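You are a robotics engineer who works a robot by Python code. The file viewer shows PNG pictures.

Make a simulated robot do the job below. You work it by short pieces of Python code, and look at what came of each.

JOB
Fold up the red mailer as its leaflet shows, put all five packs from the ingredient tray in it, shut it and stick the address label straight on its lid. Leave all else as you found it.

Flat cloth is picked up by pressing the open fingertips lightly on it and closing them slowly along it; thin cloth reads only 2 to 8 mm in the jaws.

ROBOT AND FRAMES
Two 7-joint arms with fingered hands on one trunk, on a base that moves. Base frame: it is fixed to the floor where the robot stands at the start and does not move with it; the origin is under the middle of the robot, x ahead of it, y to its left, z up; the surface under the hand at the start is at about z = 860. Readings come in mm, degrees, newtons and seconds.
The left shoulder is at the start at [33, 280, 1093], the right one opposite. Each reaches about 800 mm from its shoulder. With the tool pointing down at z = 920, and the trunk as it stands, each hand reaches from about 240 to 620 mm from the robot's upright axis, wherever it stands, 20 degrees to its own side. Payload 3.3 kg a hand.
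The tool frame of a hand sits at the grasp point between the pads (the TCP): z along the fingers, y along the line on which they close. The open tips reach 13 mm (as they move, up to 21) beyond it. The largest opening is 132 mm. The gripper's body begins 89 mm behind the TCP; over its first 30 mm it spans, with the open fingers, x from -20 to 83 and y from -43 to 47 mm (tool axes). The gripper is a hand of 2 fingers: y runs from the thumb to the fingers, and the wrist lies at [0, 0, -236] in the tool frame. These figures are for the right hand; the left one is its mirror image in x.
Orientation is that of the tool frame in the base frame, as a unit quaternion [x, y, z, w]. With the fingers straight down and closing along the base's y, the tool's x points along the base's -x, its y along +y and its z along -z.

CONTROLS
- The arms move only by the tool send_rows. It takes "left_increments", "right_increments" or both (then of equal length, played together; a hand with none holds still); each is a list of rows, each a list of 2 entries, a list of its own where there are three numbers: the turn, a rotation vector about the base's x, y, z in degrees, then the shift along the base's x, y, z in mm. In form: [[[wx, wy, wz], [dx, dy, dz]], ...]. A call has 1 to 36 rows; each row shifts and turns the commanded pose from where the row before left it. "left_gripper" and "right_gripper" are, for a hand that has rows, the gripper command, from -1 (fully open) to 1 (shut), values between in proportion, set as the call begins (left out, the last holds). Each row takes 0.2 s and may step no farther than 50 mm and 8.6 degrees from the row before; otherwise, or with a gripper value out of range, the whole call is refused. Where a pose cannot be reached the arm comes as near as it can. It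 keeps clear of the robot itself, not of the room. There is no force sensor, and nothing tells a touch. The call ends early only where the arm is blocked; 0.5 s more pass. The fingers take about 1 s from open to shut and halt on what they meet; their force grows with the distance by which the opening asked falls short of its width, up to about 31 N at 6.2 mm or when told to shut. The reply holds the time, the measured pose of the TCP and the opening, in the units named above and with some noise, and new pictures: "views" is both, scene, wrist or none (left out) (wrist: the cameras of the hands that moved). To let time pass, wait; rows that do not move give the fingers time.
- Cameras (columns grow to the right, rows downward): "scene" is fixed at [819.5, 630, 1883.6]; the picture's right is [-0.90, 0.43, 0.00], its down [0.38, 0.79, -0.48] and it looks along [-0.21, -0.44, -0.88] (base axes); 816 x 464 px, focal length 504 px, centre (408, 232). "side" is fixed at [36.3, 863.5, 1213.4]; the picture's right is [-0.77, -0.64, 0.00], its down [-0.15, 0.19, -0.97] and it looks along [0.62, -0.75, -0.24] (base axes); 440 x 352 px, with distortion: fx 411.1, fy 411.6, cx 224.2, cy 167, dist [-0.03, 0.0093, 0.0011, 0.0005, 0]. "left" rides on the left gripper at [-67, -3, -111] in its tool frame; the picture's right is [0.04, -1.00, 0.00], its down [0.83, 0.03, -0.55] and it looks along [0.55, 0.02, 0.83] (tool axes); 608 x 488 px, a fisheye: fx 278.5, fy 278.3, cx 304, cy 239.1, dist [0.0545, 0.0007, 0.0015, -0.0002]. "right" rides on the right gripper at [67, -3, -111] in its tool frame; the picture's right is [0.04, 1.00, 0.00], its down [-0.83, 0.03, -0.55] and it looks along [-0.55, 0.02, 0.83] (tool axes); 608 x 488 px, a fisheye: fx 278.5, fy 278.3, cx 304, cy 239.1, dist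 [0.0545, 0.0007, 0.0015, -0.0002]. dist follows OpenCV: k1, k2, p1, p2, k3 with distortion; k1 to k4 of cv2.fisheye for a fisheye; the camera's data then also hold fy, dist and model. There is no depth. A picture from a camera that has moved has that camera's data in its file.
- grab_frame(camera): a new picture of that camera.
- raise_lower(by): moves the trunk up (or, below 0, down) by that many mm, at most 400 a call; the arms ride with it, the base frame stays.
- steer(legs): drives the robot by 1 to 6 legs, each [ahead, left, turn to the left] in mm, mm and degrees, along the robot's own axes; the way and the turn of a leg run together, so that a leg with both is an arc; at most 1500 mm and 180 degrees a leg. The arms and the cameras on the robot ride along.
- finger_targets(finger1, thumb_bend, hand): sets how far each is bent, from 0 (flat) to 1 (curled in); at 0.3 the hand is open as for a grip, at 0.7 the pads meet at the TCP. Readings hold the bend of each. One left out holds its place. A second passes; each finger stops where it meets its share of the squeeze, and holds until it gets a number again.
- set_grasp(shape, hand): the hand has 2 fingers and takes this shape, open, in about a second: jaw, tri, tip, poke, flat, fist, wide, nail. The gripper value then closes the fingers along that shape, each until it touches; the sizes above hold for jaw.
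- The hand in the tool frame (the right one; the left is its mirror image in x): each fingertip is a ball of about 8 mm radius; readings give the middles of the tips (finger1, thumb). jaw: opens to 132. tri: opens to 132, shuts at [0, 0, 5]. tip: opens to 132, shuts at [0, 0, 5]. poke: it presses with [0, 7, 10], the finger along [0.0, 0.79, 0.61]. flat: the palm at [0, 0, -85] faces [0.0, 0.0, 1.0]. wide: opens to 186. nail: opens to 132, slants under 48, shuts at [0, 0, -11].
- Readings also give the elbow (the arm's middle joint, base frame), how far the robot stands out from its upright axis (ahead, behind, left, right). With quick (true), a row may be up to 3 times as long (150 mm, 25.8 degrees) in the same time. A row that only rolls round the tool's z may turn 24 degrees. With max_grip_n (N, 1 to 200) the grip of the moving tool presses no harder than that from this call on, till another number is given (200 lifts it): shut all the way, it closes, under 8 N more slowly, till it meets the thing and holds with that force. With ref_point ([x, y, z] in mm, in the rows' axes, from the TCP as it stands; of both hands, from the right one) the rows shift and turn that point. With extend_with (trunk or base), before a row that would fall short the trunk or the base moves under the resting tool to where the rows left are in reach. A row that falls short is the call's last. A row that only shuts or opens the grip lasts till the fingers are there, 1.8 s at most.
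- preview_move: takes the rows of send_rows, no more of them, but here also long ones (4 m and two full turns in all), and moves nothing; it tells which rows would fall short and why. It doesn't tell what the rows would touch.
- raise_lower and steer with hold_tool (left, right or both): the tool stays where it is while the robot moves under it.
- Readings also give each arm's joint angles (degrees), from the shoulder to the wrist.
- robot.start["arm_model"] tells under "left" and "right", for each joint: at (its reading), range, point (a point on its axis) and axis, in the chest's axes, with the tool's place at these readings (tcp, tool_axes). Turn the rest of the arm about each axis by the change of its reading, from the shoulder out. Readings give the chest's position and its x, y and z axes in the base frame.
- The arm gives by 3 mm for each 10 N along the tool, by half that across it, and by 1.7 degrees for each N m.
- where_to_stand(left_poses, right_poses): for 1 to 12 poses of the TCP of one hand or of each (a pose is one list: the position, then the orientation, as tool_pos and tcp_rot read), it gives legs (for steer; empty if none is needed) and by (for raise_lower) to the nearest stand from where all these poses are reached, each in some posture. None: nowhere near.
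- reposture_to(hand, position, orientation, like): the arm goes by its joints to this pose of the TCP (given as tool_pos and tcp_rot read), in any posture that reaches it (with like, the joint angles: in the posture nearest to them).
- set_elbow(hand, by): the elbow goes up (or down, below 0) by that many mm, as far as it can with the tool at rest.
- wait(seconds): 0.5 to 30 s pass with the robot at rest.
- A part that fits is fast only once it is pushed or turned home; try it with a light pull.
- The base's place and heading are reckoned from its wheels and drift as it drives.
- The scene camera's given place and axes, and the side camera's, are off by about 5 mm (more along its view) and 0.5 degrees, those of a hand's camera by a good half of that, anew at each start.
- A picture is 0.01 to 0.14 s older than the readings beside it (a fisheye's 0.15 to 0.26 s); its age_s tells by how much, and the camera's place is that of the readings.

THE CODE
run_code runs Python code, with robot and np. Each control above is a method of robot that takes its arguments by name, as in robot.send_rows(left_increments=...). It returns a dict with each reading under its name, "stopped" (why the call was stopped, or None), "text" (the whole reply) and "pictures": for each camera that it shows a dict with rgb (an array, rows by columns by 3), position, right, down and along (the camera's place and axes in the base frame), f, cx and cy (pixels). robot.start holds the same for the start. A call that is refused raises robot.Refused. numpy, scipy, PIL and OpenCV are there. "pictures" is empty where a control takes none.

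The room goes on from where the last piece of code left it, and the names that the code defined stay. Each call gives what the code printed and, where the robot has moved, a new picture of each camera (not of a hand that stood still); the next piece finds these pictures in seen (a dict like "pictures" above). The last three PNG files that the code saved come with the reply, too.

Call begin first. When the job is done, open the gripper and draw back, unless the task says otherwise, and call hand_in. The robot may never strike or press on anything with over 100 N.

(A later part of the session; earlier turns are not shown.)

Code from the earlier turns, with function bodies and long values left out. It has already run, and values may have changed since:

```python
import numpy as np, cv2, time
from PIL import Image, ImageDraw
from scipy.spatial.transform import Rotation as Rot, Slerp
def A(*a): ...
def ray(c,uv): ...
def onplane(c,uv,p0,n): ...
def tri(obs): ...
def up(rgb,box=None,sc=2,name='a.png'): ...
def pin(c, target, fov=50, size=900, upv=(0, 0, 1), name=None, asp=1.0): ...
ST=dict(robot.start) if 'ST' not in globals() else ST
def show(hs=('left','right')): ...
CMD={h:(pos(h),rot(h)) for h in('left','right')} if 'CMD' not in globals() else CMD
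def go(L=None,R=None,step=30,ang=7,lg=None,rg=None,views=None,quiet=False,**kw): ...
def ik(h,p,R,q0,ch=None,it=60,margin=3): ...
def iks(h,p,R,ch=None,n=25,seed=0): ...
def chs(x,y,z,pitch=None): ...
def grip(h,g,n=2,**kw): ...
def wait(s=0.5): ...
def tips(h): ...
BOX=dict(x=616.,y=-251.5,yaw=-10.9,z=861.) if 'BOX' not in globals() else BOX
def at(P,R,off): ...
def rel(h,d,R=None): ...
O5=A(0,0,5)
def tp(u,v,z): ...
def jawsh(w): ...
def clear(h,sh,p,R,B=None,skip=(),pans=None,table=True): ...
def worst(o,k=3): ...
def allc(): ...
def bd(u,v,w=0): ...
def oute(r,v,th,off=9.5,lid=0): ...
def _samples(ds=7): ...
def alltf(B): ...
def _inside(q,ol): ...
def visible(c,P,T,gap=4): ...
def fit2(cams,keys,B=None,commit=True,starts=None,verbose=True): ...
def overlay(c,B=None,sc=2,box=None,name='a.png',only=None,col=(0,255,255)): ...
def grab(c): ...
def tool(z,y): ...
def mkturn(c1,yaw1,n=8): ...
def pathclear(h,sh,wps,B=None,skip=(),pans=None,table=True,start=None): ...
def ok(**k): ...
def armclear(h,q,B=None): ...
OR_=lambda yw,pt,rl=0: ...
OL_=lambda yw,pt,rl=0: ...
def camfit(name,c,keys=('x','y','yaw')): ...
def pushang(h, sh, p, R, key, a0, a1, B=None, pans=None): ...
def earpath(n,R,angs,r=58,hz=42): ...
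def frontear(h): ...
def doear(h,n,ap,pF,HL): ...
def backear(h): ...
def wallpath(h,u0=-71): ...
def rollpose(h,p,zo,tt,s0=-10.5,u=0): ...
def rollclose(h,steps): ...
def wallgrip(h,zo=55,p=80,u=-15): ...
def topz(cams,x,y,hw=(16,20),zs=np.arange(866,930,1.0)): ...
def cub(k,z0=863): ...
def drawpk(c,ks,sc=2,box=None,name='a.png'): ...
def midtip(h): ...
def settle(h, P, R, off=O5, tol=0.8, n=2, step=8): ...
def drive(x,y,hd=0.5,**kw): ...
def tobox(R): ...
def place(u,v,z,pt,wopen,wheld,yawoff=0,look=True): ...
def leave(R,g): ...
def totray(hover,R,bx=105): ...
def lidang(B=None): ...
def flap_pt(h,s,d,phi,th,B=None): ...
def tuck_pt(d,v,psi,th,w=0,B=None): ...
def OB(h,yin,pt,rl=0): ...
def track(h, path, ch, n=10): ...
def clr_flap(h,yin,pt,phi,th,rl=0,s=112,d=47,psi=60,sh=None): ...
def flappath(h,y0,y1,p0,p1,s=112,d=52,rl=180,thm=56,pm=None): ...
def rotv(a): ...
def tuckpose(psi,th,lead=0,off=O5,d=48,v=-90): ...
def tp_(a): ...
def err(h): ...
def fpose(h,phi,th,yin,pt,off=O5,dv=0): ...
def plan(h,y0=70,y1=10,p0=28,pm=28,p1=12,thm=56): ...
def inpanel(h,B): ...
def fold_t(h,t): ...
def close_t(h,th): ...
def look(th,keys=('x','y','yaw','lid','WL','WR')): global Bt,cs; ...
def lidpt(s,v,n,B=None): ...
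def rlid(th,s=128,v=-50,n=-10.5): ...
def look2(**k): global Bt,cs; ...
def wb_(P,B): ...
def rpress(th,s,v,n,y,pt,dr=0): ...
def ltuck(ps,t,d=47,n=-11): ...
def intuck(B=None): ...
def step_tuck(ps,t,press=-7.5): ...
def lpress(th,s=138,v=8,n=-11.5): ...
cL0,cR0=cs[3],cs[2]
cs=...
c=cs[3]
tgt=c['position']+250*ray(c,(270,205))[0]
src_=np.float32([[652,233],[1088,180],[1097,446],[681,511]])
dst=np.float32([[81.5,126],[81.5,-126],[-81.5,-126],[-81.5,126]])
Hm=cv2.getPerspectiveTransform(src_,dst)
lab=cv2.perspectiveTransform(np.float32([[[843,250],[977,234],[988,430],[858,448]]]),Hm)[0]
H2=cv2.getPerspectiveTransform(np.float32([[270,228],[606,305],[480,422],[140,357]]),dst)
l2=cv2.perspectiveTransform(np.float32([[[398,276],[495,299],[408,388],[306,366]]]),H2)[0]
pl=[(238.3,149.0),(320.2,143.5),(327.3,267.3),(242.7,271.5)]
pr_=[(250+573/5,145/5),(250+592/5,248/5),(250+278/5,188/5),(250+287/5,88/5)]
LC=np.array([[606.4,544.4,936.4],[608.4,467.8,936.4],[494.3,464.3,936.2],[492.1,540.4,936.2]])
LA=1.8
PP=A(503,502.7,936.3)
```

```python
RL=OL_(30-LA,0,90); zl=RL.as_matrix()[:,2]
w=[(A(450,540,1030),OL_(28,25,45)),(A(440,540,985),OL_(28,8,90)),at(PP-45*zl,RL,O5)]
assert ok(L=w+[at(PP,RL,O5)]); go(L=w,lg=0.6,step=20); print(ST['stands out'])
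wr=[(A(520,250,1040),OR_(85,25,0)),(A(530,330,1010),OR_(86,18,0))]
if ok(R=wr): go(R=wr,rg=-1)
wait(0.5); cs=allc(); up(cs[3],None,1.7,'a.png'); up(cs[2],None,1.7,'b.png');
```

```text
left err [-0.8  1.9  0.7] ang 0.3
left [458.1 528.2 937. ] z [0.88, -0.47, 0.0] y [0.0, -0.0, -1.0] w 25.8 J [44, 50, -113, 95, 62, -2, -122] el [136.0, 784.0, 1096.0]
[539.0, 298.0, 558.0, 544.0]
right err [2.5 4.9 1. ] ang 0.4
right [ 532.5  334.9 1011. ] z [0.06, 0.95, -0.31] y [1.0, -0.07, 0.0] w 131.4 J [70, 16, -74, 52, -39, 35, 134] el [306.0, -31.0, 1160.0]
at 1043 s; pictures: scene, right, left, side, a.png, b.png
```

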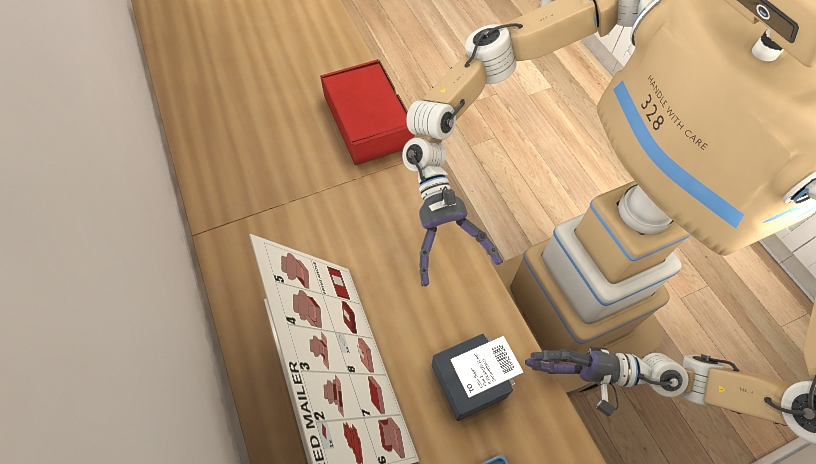

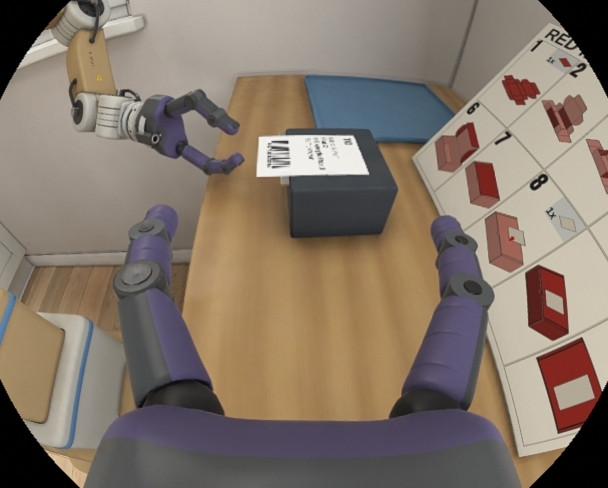

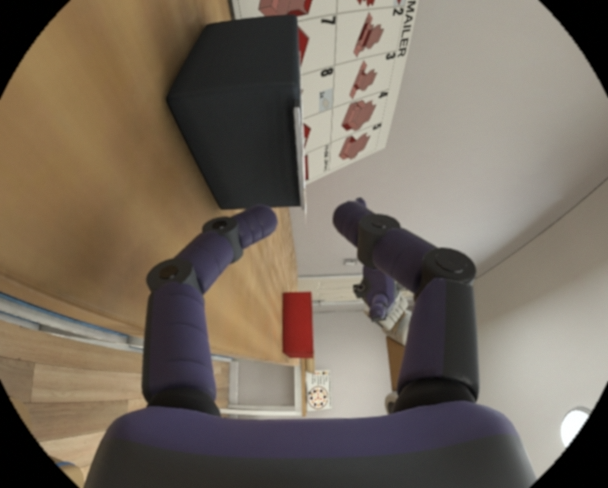

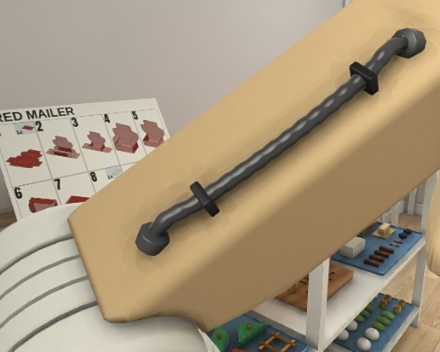

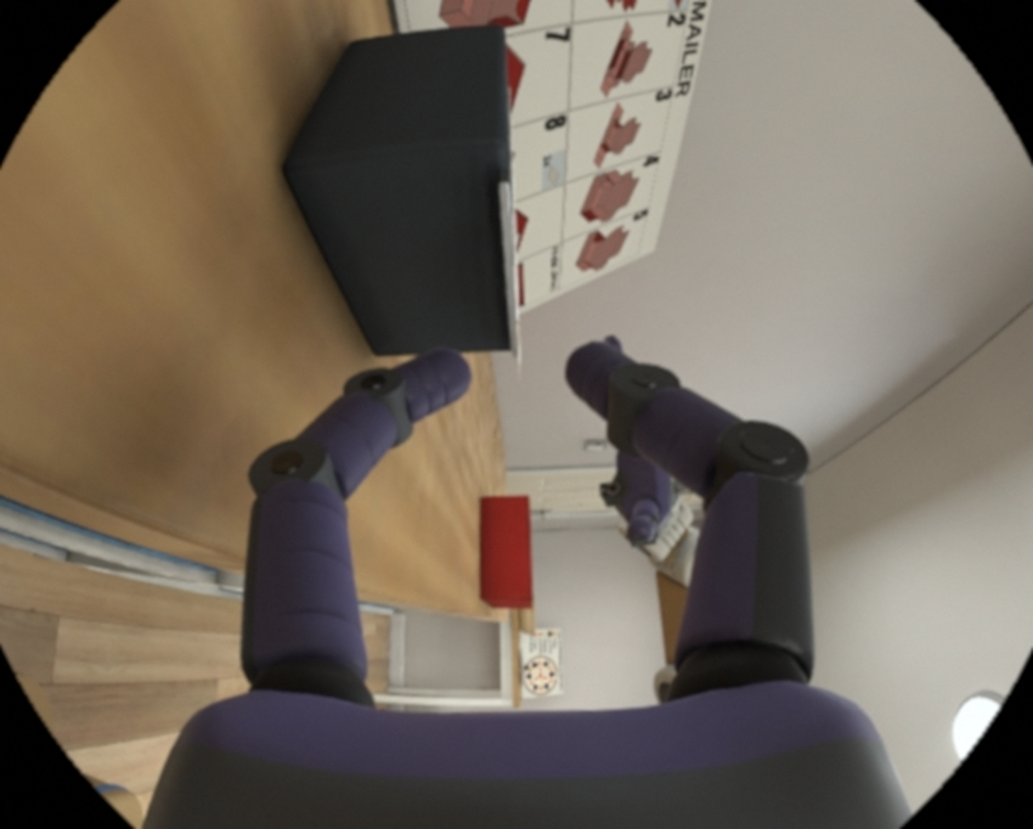

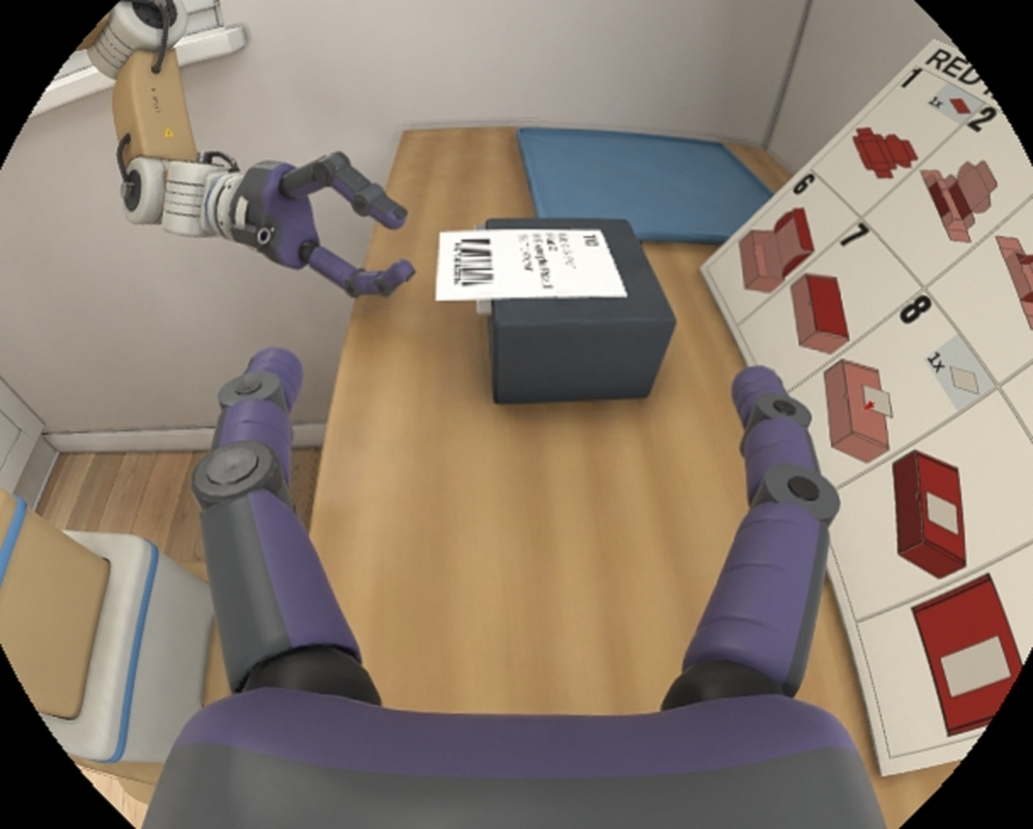

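```python
print(onplane(cs[3],(306.5,221),[494.3,464.3,0],[0,1,0]))
go(L=at(PP,RL,O5),step=8,quiet=True); settle('left',PP,RL,n=1); print(tips('left'))
wait(0.5); cs=allc()
Image.fromarray(np.hstack([np.array(up(cs[3],(220,100,400,280),4,None)),np.array(up(cs[2],(200,80,400,260),4,None))])).save('a.png')
```

```text
[[504.  464.3 934.9]]
left err [-2.6  3.2  0.4] ang 0.2
settled [500.7 504.5 936.2]
[[499.4 504.3 914.6]
 [500.6 504.8 957.4]]
at 1046 s; pictures: scene, left, side, a.png
```

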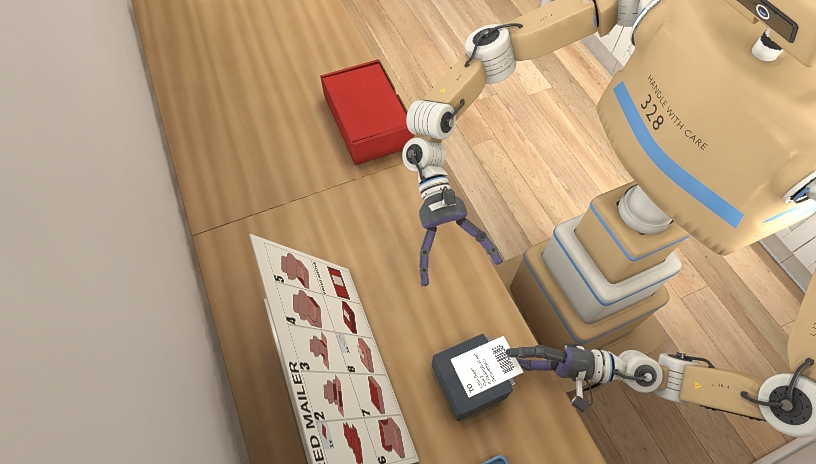

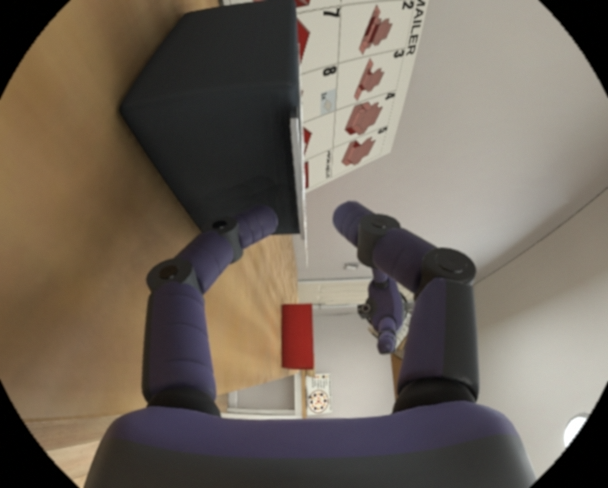

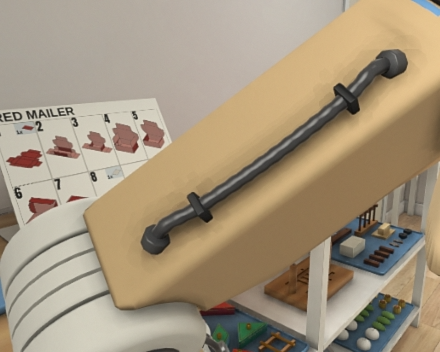

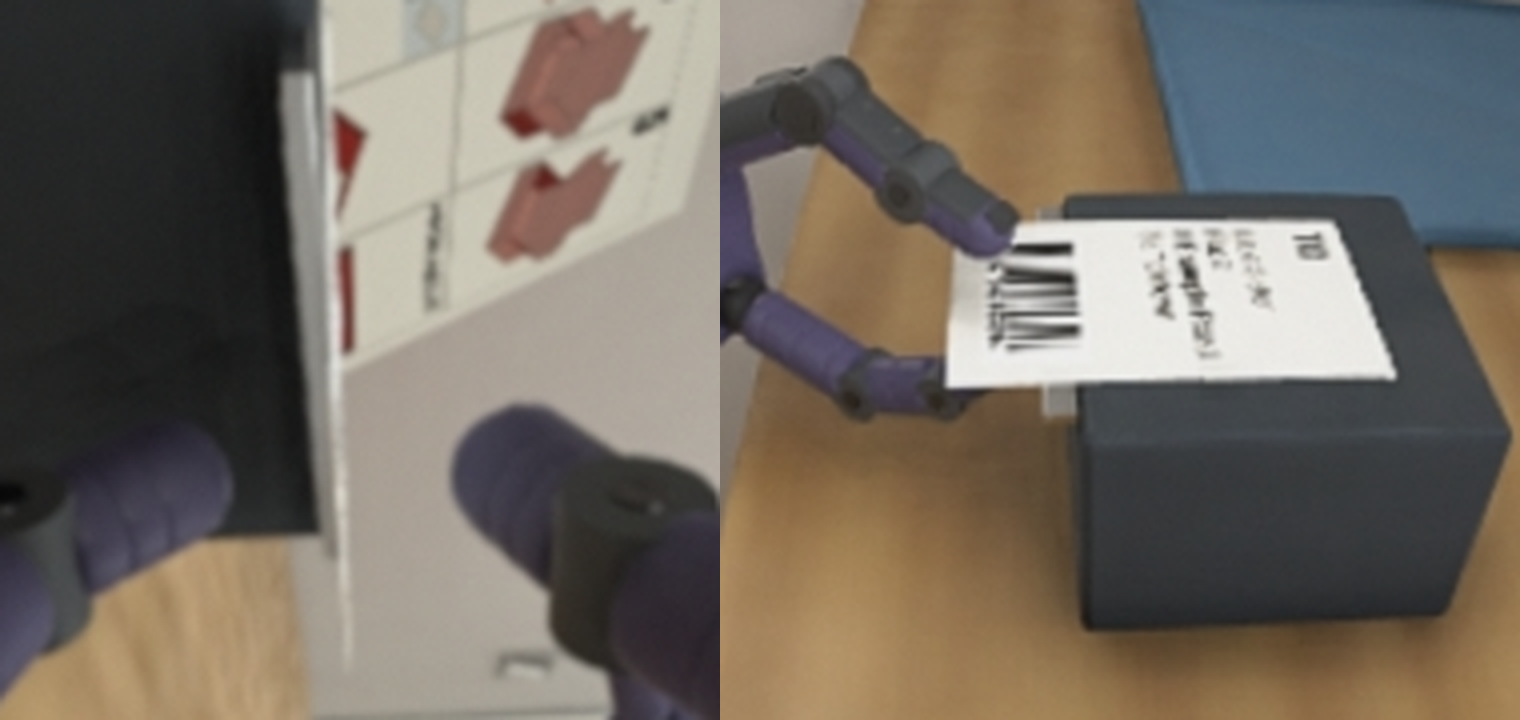

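```python
go(L=rel('left',[3.5,-1.5,0]),step=4,quiet=True); print(midtip('left'))
grip('left',1,n=4,max_grip_n=12); print(ST['left_width'],tips('left'),ST['left_fingertips'])
a=allc()
go(L=rel('left',[0,0,8]),step=2,quiet=True); wait(0.5); err('left'); b=allc()
Image.fromarray(np.vstack([np.hstack([np.array(up(c[3],(220,0,400,280),2.2,None))[:616],np.array(up(c[2],(190,80,420,234),4,None))]) for c in (a,b)])).save('a.png')
```

```text
[505.8 501.5 934. ]
0.5 [[506.2 501.4 929.6]
 [505.2 502.  941.2]] [[0.2, 4.9, 4.9], [0.2, -6.7, 3.7]]
left err [0.1 2.3 0.6] rot [-0.2 -0.  -0.1] tips [[0.2, 4.9, 4.9], [0.2, -6.7, 3.7]] bend [0.71, 0.71]
at 1050 s; pictures: scene, left, side, a.png
```

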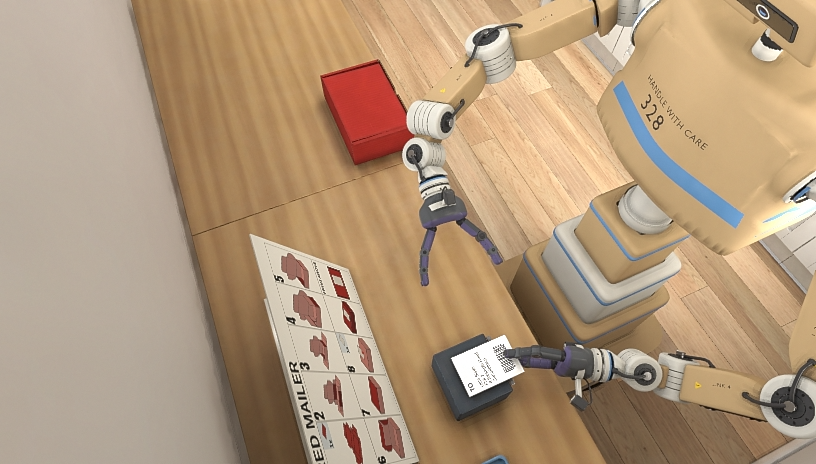

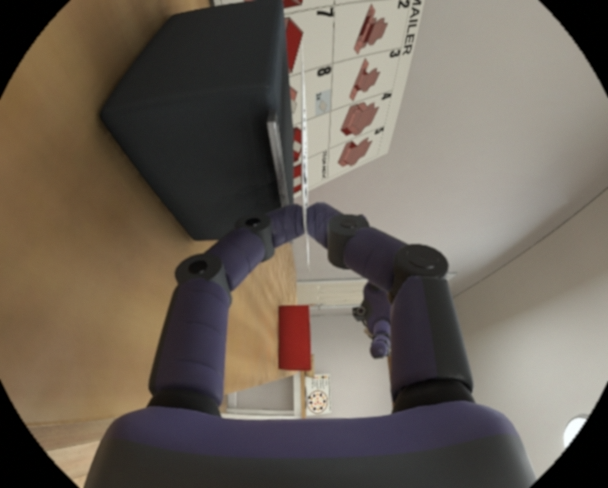

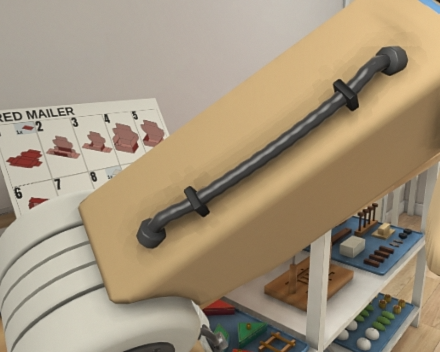

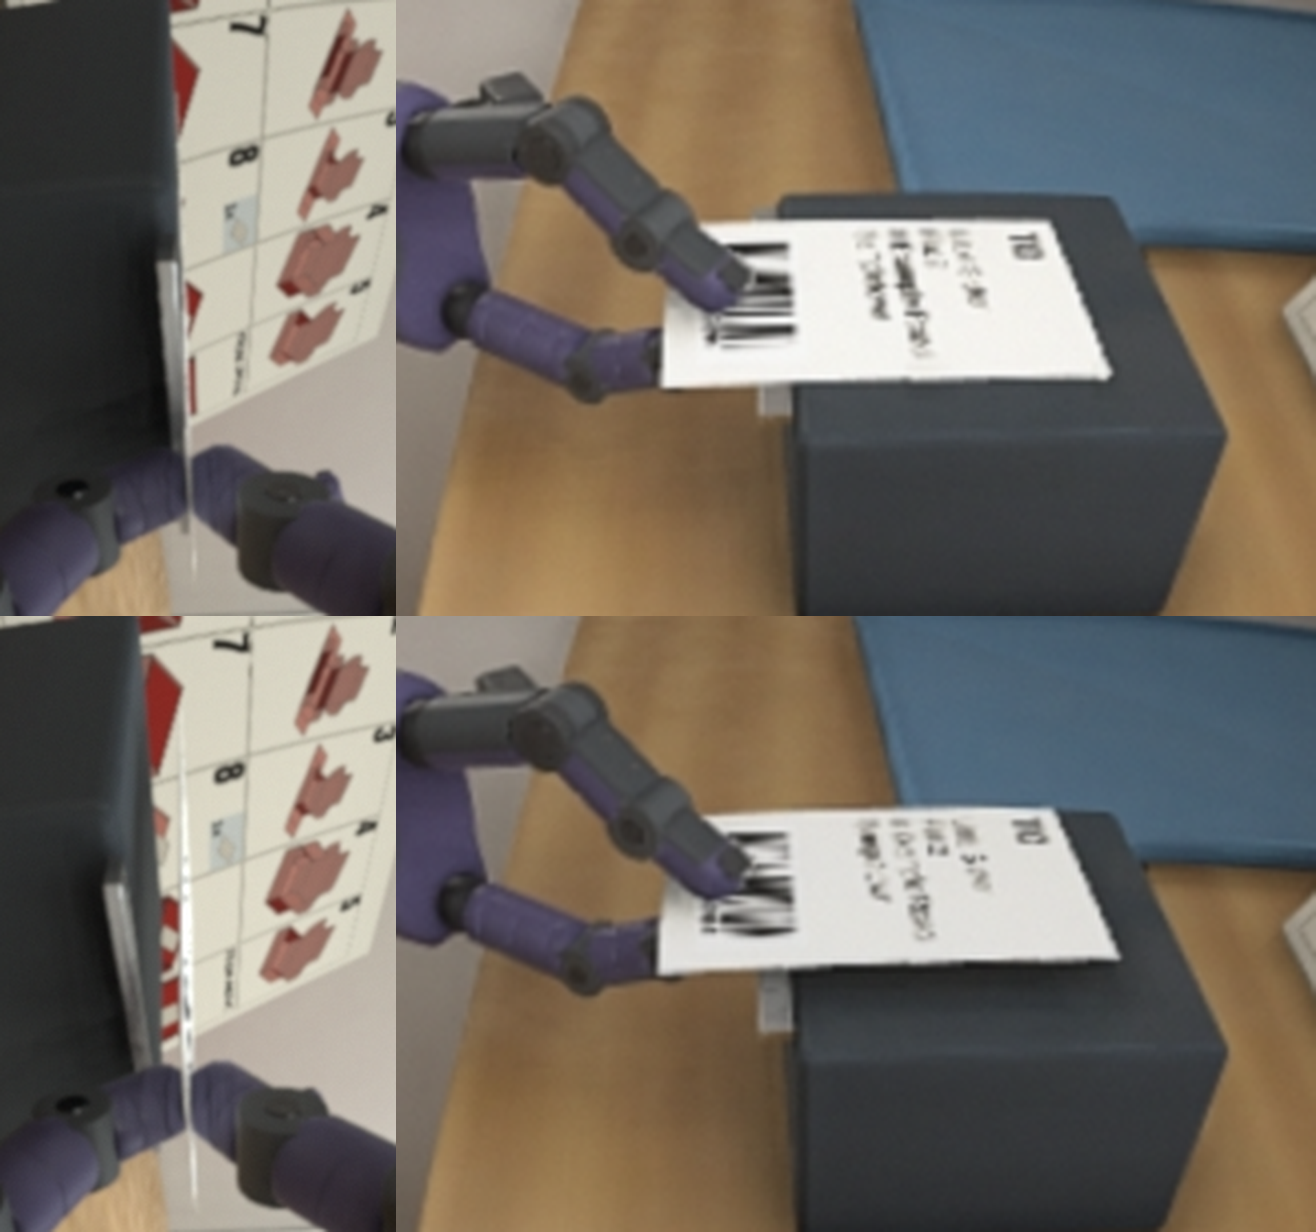

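```python
import inspect
print(BOX)
show()
```

```text
{'x': 535.5, 'y': -218, 'yaw': 0.3, 'z': 861.0, 'F': 87.5, 'B': 87.0, 'lid': 94.5, 'T': 88, 'FR': 90, 'BR': 90, 'FL': 90, 'BL': 90, 'WL': 87, 'OL': 91.1, 'IL': 90, 'OR': 87.4, 'IR': 90, 'SR': 90, 'SL': 90, 'WR': 87}
left [502.5 504.5 944.4] z [0.88, -0.47, 0.0] y [0.0, -0.0, -1.0] w 0.5 J [48, 45, -110, 90, 56, -5, -119] el [164.0, 766.0, 1092.0]
right [ 531.1  333.  1009.4] z [0.07, 0.95, -0.31] y [1.0, -0.07, 0.0] w 131.4 J [70, 16, -73, 52, -39, 35, 134] el [308.0, -33.0, 1158.0]
at 1050 s; pictures: none, as the robot has not moved
```

```python
print(ST['robot x, y, heading'], ST['chest position'])
L=(CMD['left'][0]+A(-20,0,90),CMD['left'][1]); R=(CMD['right'][0]+A(0,0,40),CMD['right'][1])
print(ok(L=L,R=R))
```

```text
[2.4, 290.0, 2.5] [5.8, 293.6, 1251.8]
True
at 1050 s; pictures: scene, side
```

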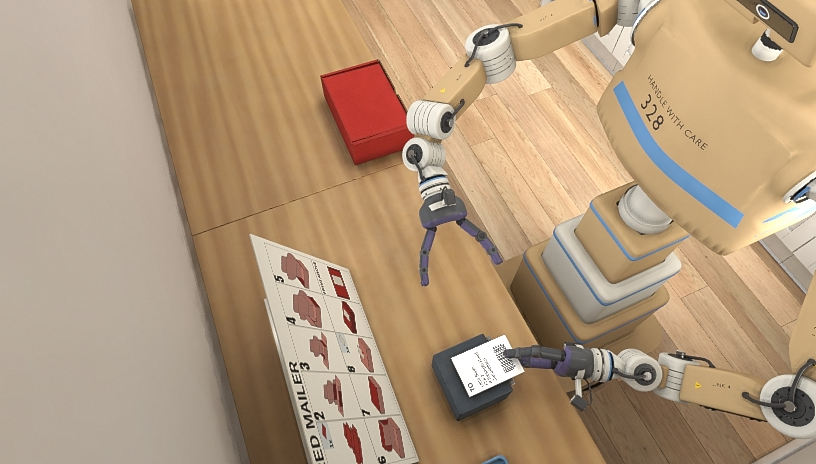

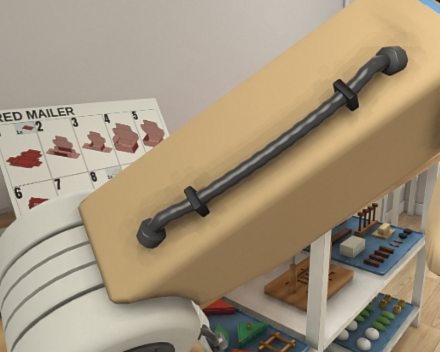

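```python
go(L=L,R=R,step=12,views='both'); show()
```

```text
left err [-1.5  2.   0. ] ang 0.2
right err [ 2.3  0.5 -1.8] ang 0.1
left [ 480.9  504.2 1033.8] z [0.88, -0.47, 0.0] y [0.0, -0.0, -1.0] w 0.5 J [57, 56, -110, 115, 51, -15, -127] el [149.0, 803.0, 1145.0]
right [ 532.3  330.5 1048.2] z [0.07, 0.95, -0.31] y [1.0, -0.07, 0.0] w 131.4 J [72, 19, -70, 58, -42, 32, 138] el [311.0, -44.0, 1172.0]
left [ 480.9  504.2 1033.8] z [0.88, -0.47, 0.0] y [0.0, -0.0, -1.0] w 0.5 J [57, 56, -110, 115, 51, -15, -127] el [149.0, 803.0, 1145.0]
right [ 532.3  330.5 1048.2] z [0.07, 0.95, -0.31] y [1.0, -0.07, 0.0] w 131.4 J [72, 19, -70, 58, -42, 32, 138] el [311.0, -44.0, 1172.0]
at 1053 s; pictures: scene, right, left, side
```

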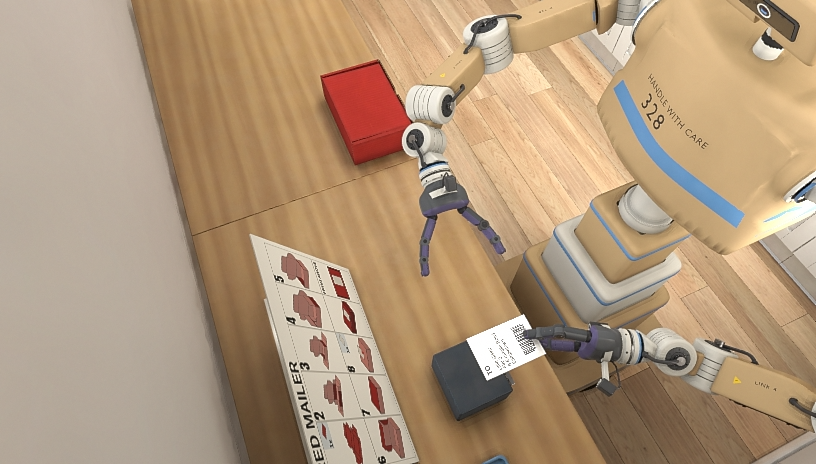

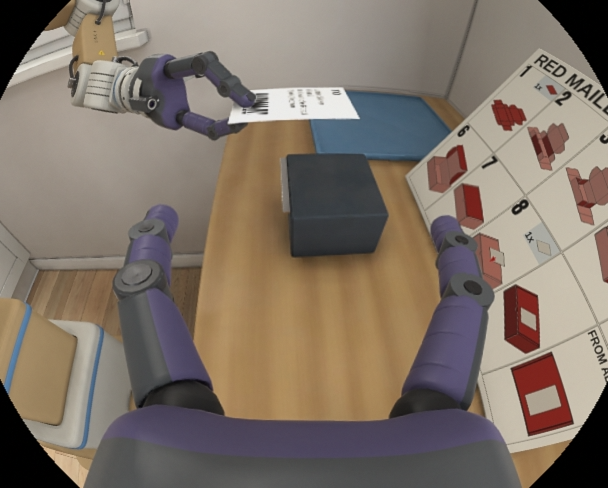

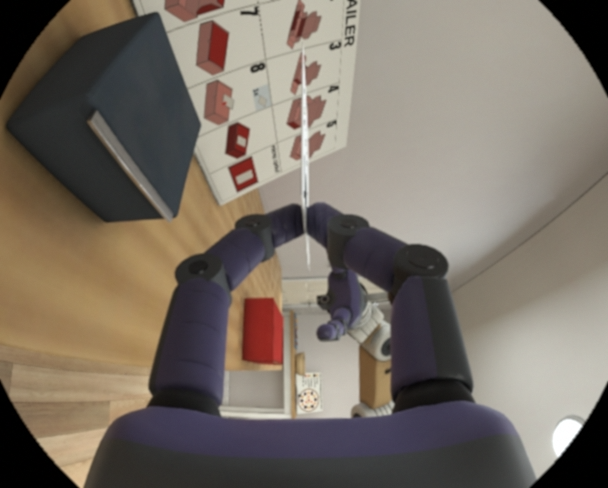

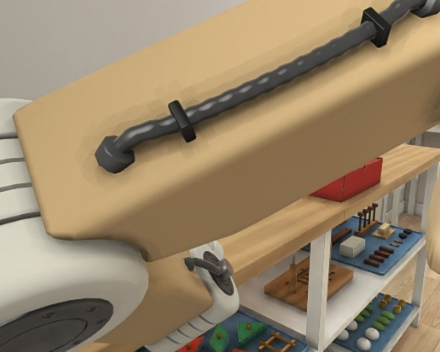

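```python
Rlab0=Rot.from_euler('z',LA,degrees=True); Rrel=Rlab0.inv()*RL   # hand in label frame
print(np.round(Rrel.as_matrix(),3))
LOFF=A(0.2,-0.9,4.3)
pin0=A(505.7,501.7,935.4)
LCl=np.array([Rlab0.inv().apply(A(c[0],c[1],935.4)-pin0) for c in LC]); print(LCl)
FAR=(LCl[0]+LCl[1])/2
BOX.update(B=91,lid=90.5)
def labpose(tilt,du=0,dv=0,dz=0,dyaw=0,ztop=937.):
    Rl=rotv(-tilt)*Rot.from_euler('z',BOX['yaw']+dyaw,degrees=True)
    Pfar=tp(57.1+du,-18.8+dv,ztop+dz)
    Pp=Pfar-Rl.apply(FAR)
    return at(Pp,Rl*Rrel,LOFF)
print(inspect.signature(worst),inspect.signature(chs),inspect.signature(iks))
for t in (12,15,18,21,24):
    p,R=labpose(t); print(t,p,np.round(R.as_matrix()[:,2],2),clear('left',jawsh(0),p,R))
```

```text
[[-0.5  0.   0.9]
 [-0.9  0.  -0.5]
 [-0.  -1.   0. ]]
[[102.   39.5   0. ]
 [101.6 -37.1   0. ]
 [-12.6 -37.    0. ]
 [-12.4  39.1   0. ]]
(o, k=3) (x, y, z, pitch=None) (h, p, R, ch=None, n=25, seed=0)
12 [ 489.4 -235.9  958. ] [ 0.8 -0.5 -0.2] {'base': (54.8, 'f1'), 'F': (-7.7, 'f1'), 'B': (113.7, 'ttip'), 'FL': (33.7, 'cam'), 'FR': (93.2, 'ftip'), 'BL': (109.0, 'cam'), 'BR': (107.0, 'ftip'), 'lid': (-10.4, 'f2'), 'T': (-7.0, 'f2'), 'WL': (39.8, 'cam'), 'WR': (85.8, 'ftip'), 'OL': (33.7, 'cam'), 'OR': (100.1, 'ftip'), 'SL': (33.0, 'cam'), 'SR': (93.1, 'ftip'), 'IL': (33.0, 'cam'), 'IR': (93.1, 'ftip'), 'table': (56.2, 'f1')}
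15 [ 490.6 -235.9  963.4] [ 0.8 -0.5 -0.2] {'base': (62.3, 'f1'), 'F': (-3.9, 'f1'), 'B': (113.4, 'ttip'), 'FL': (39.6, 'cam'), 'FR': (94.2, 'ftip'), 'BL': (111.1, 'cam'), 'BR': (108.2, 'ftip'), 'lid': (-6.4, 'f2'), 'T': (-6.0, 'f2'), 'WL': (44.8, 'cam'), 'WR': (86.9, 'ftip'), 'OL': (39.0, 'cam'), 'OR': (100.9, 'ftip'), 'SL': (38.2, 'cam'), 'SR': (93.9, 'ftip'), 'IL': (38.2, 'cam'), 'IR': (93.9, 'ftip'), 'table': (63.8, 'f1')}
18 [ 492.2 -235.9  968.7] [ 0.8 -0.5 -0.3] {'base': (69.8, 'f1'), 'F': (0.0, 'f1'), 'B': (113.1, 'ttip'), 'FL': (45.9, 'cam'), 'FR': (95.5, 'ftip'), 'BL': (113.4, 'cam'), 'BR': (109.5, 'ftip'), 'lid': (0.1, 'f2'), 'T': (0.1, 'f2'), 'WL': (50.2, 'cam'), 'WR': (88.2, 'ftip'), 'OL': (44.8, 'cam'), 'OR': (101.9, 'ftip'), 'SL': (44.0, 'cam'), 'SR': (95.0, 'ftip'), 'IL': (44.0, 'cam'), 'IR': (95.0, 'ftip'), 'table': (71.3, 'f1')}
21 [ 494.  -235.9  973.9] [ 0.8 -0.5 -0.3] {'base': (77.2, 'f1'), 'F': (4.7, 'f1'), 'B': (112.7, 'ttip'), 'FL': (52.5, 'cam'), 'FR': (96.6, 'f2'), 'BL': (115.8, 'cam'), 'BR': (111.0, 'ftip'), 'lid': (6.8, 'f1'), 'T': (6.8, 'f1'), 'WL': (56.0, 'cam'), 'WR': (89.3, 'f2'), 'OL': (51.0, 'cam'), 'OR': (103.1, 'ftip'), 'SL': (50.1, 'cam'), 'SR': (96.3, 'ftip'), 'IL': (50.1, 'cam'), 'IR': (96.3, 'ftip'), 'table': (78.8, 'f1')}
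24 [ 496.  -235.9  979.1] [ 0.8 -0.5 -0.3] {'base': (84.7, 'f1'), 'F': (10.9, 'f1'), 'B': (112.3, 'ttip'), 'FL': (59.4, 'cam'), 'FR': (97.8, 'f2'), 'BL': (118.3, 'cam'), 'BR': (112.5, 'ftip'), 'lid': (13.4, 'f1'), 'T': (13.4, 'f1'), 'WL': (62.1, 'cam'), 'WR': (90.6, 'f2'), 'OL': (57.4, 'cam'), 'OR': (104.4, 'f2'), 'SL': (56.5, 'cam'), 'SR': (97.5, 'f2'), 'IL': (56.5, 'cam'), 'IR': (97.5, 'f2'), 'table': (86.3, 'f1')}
at 1053 s; pictures: none, as the robot has not moved
```

```python
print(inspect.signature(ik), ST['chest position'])
qL=np.array(ST['left_joints'] if 'left_joints' in ST else [57,56,-110,115,51,-15,-127],float)
print([k for k in ST.keys()])
def pinpose(yin,pt,du=45,dz=14):
    R=OB('right',yin,pt); return at(tp(du,-18.8,937+dz),R,O5)
for bx,by in ((40,-400),(60,-350),(40,-330),(20,-300),(60,-300)):
    ch=chs(bx,by,1250)
    q=qL.copy(); out=[]
    for t,dz in ((0,90),(11,60),(22,30),(22,0)):
        q,e,el=ik('left',*labpose(t,dz=dz),q,ch,margin=8,it=80); out.append((np.round(q).astype(int).tolist(),round(e,1)))
    print((bx,by),'L',out[0],out[-1],np.round(el))
    for yin,pt in ((30,55),(50,50),(70,45)):
        r=iks('right',*pinpose(yin,pt),ch=ch,n=10)
        print('   R',yin,pt,[(round(m),np.round(q0).astype(int).tolist()) for m,q0,el in r[:2]])
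```

```text
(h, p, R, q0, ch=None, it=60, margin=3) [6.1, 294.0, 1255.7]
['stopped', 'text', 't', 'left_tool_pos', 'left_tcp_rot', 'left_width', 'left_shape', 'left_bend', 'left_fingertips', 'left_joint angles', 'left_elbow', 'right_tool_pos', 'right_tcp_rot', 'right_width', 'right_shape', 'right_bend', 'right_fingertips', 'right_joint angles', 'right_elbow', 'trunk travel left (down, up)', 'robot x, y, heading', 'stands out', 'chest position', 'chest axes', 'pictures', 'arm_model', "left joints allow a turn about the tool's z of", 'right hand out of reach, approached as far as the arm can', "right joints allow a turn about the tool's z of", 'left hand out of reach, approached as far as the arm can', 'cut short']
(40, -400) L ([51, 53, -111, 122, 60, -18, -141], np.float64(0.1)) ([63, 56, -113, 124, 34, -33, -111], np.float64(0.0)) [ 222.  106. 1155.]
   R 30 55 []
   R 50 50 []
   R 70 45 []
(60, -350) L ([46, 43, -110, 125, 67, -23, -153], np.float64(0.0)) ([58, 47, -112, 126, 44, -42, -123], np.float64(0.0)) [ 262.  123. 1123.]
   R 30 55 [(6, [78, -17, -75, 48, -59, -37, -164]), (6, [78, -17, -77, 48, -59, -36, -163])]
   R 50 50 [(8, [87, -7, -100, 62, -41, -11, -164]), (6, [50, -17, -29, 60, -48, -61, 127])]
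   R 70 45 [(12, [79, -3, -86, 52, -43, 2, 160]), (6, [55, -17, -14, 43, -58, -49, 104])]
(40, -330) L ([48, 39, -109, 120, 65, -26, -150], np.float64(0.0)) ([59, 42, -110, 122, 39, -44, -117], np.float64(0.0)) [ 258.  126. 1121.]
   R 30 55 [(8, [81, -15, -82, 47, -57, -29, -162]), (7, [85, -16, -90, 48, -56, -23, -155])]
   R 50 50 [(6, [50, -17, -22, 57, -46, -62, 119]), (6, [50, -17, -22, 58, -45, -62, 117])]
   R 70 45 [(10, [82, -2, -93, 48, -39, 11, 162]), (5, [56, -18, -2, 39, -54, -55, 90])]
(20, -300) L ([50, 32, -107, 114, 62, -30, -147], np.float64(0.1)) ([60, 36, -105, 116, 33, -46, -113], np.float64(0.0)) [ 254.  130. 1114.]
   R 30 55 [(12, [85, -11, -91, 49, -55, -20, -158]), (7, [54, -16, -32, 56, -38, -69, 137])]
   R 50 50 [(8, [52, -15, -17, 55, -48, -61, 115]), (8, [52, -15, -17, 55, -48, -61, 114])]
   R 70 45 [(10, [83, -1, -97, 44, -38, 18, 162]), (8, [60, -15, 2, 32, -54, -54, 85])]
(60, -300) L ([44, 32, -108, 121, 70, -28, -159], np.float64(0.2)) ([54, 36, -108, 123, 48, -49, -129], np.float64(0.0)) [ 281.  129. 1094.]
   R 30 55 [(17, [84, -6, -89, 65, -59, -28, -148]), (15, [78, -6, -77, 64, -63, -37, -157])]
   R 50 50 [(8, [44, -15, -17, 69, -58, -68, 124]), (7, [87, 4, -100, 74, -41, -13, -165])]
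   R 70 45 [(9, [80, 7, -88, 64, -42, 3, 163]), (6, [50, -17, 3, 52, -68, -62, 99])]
at 1053 s; pictures: none, as the robot has not moved
```

```python
qL=np.array(ST['left_joint angles'],float)
for bx,by in ((20,-250),(40,-260),(50,-230)):
    ch=chs(bx,by,1250)
    q=qL.copy(); out=[]
    for t,dz in ((11,70),(22,30),(22,0)):
        q,e,el=ik('left',*labpose(t,dz=dz),q,ch,margin=8,it=80); out.append((np.round(q).astype(int).tolist(),round(float(e),1)))
    p,R=labpose(22); q2,e2,_=ik('left',p+bd(-60,30,15),R,q,ch,margin=8,it=80)
    print((bx,by),'L',out[0],out[-1],np.round(el),np.round(q2),round(e2,1))
    for yin,pt in ((15,60),(30,55),(45,55),(60,50)):
        r=iks('right',*pinpose(yin,pt),ch=ch,n=10)
        print('   R',yin,pt,[(round(m),np.round(q0).astype(int).tolist()) for m,q0,el in r[:3]])
```

```text
(20, -250) L ([54, 25, -104, 115, 54, -48, -140], 0.0) ([56, 27, -101, 111, 33, -51, -117], 0.1) [ 265.  137. 1092.] [  51.   31. -107.  127.   59.  -53. -143.] 0.0
   R 15 60 [(12, [84, -11, -83, 46, -66, -29, -148]), (12, [87, -11, -90, 47, -65, -22, -142]), (12, [88, -11, -92, 47, -64, -21, -142])]
   R 30 55 [(16, [85, 0, -90, 63, -56, -22, -156]), (12, [50, -11, -24, 66, -49, -73, 139]), (3, [40, -20, -20, 73, 0, -81, 87])]
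   R 45 55 [(9, [50, -14, -10, 60, -55, -72, 118]), (9, [50, -14, -9, 60, -54, -73, 117]), (5, [89, 4, -98, 63, -47, -6, -167])]
   R 60 50 [(12, [55, -11, -4, 50, -65, -61, 108]), (12, [78, 7, -78, 56, -53, -5, 160]), (9, [53, -14, 2, 52, -62, -66, 101])]
(40, -260) L ([51, 26, -104, 120, 60, -47, -149], 0.0) ([54, 29, -103, 116, 41, -52, -124], 0.1) [ 276.  135. 1086.] [  46.   31. -108.  131.   68.  -51. -154.] 0.0
   R 15 60 [(12, [85, -11, -85, 52, -68, -29, -140]), (12, [87, -11, -90, 53, -67, -25, -137]), (12, [90, -11, -96, 54, -65, -20, -133])]
   R 30 55 [(21, [84, 0, -89, 68, -58, -26, -151]), (9, [43, -14, -22, 73, -41, -80, 130]), (8, [74, 0, -70, 66, -64, -39, -164])]
   R 45 55 [(8, [48, -15, -11, 65, -60, -74, 126]), (7, [46, -16, -9, 66, -56, -76, 120]), (5, [86, 5, -92, 68, -52, -13, -167])]
   R 60 50 [(6, [48, -17, 5, 59, -64, -72, 102]), (5, [48, -18, 6, 60, -64, -73, 101]), (5, [48, -18, 6, 60, -64, -73, 101])]
(50, -230) L ([48, 19, -103, 117, 65, -48, -156], 0.1) ([50, 22, -101, 114, 45, -54, -132], 0.0) [ 282.  134. 1064.] [  43.   23. -107.  129.   76.  -53. -164.] 0.5
   R 15 60 [(17, [90, -4, -95, 67, -67, -23, -128]), (14, [87, -3, -89, 66, -70, -28, -132]), (13, [86, -3, -87, 65, -71, -30, -133])]
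   R 30 55 [(23, [84, 7, -89, 78, -59, -28, -149]), (11, [73, 6, -69, 75, -68, -40, -161]), (10, [71, 6, -66, 75, -69, -41, -162])]
   R 45 55 [(7, [44, -16, -2, 71, -71, -80, 127]), (7, [44, -16, -1, 71, -71, -80, 127]), (6, [85, 11, -92, 77, -52, -15, -166])]
   R 60 50 [(11, [72, 15, -69, 71, -58, -14, 161]), (6, [47, -17, 14, 63, -77, -77, 107]), (4, [46, -19, 16, 64, -76, -79, 104])]
at 1053 s; pictures: none, as the robot has not moved
```

```python
drive(20,-255,2.5); show()
cs=allc()
```

```text
leg [  -6. -545.    0.] stopped None base [12.5, -256.7, 2.5] chest [23.5, -260.5, 1255.6] out [617.0, 297.0, 574.0, 425.0]
left [ 496.7  -45.8 1034.6] z [0.88, -0.47, 0.0] y [0.0, -0.0, -1.0] w 0.5 J [57, 56, -110, 115, 51, -15, -127] el [162.0, 259.0, 1143.0]
right [ 548.1 -219.  1050.6] z [0.06, 0.95, -0.31] y [1.0, -0.06, 0.0] w 131.4 J [72, 19, -70, 58, -42, 32, 138] el [327.0, -591.0, 1173.0]
at 1056 s; pictures: scene, right, left, side
```

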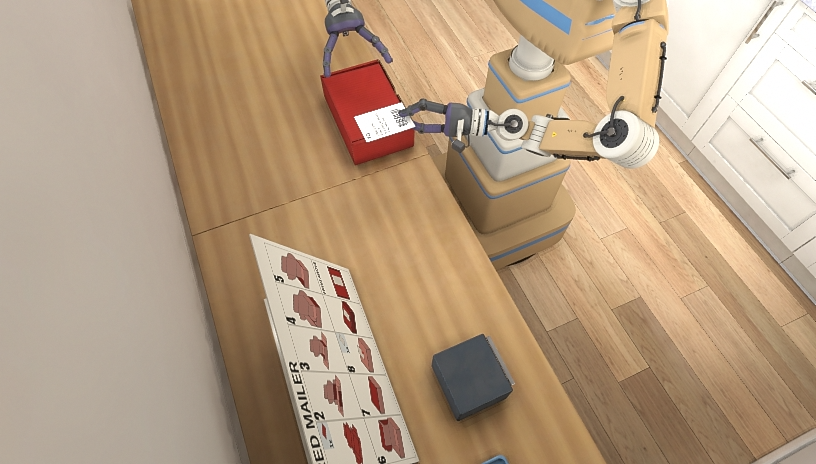

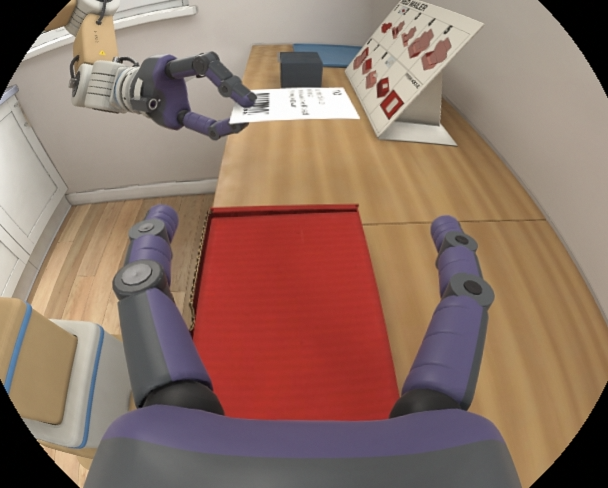

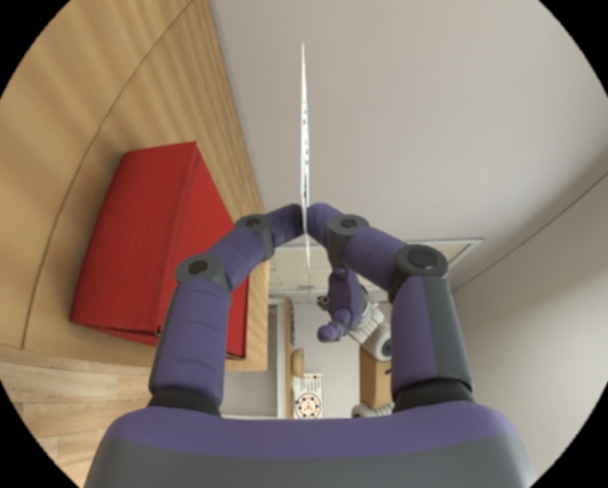

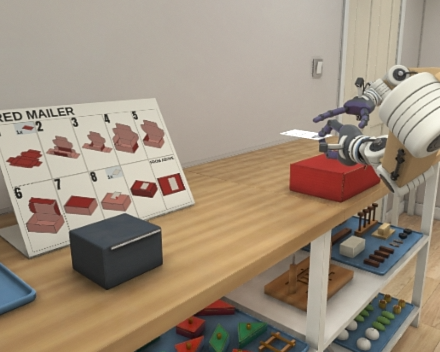

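```python
Rv=OB('right',80,42); P=A(535,-325,1045)
print(ok(R=(P,Rv)))
go(R=(P,Rv),step=20,ang=5); wait(0.6)
cs=allc()
B0=dict(BOX)
fit2([cs[2],cs[3]],['x','y','yaw'])
print(BOX)
overlay(cs[2],name='a.png'); overlay(cs[3],name='b.png')
```

```text
True
right err [-1.4  4.1 -1. ] ang 0.2
right [ 533.6 -320.9 1044. ] z [0.12, 0.73, -0.67] y [0.99, -0.17, -0.0] w 131.4 J [82, 32, -71, 76, -62, 16, 148] el [318.0, -654.0, 1224.0]
{'x': 539.6, 'y': -211.2, 'yaw': 1.0} score [1.32]
{'x': 539.6, 'y': -211.2, 'yaw': 1.0, 'z': 861.0, 'F': 87.5, 'B': 91, 'lid': 90.5, 'T': 88, 'FR': 90, 'BR': 90, 'FL': 90, 'BL': 90, 'WL': 87, 'OL': 91.1, 'IL': 90, 'OR': 87.4, 'IR': 90, 'SR': 90, 'SL': 90, 'WR': 87}
at 1058 s; pictures: scene, right, left, side, a.png, b.png
```

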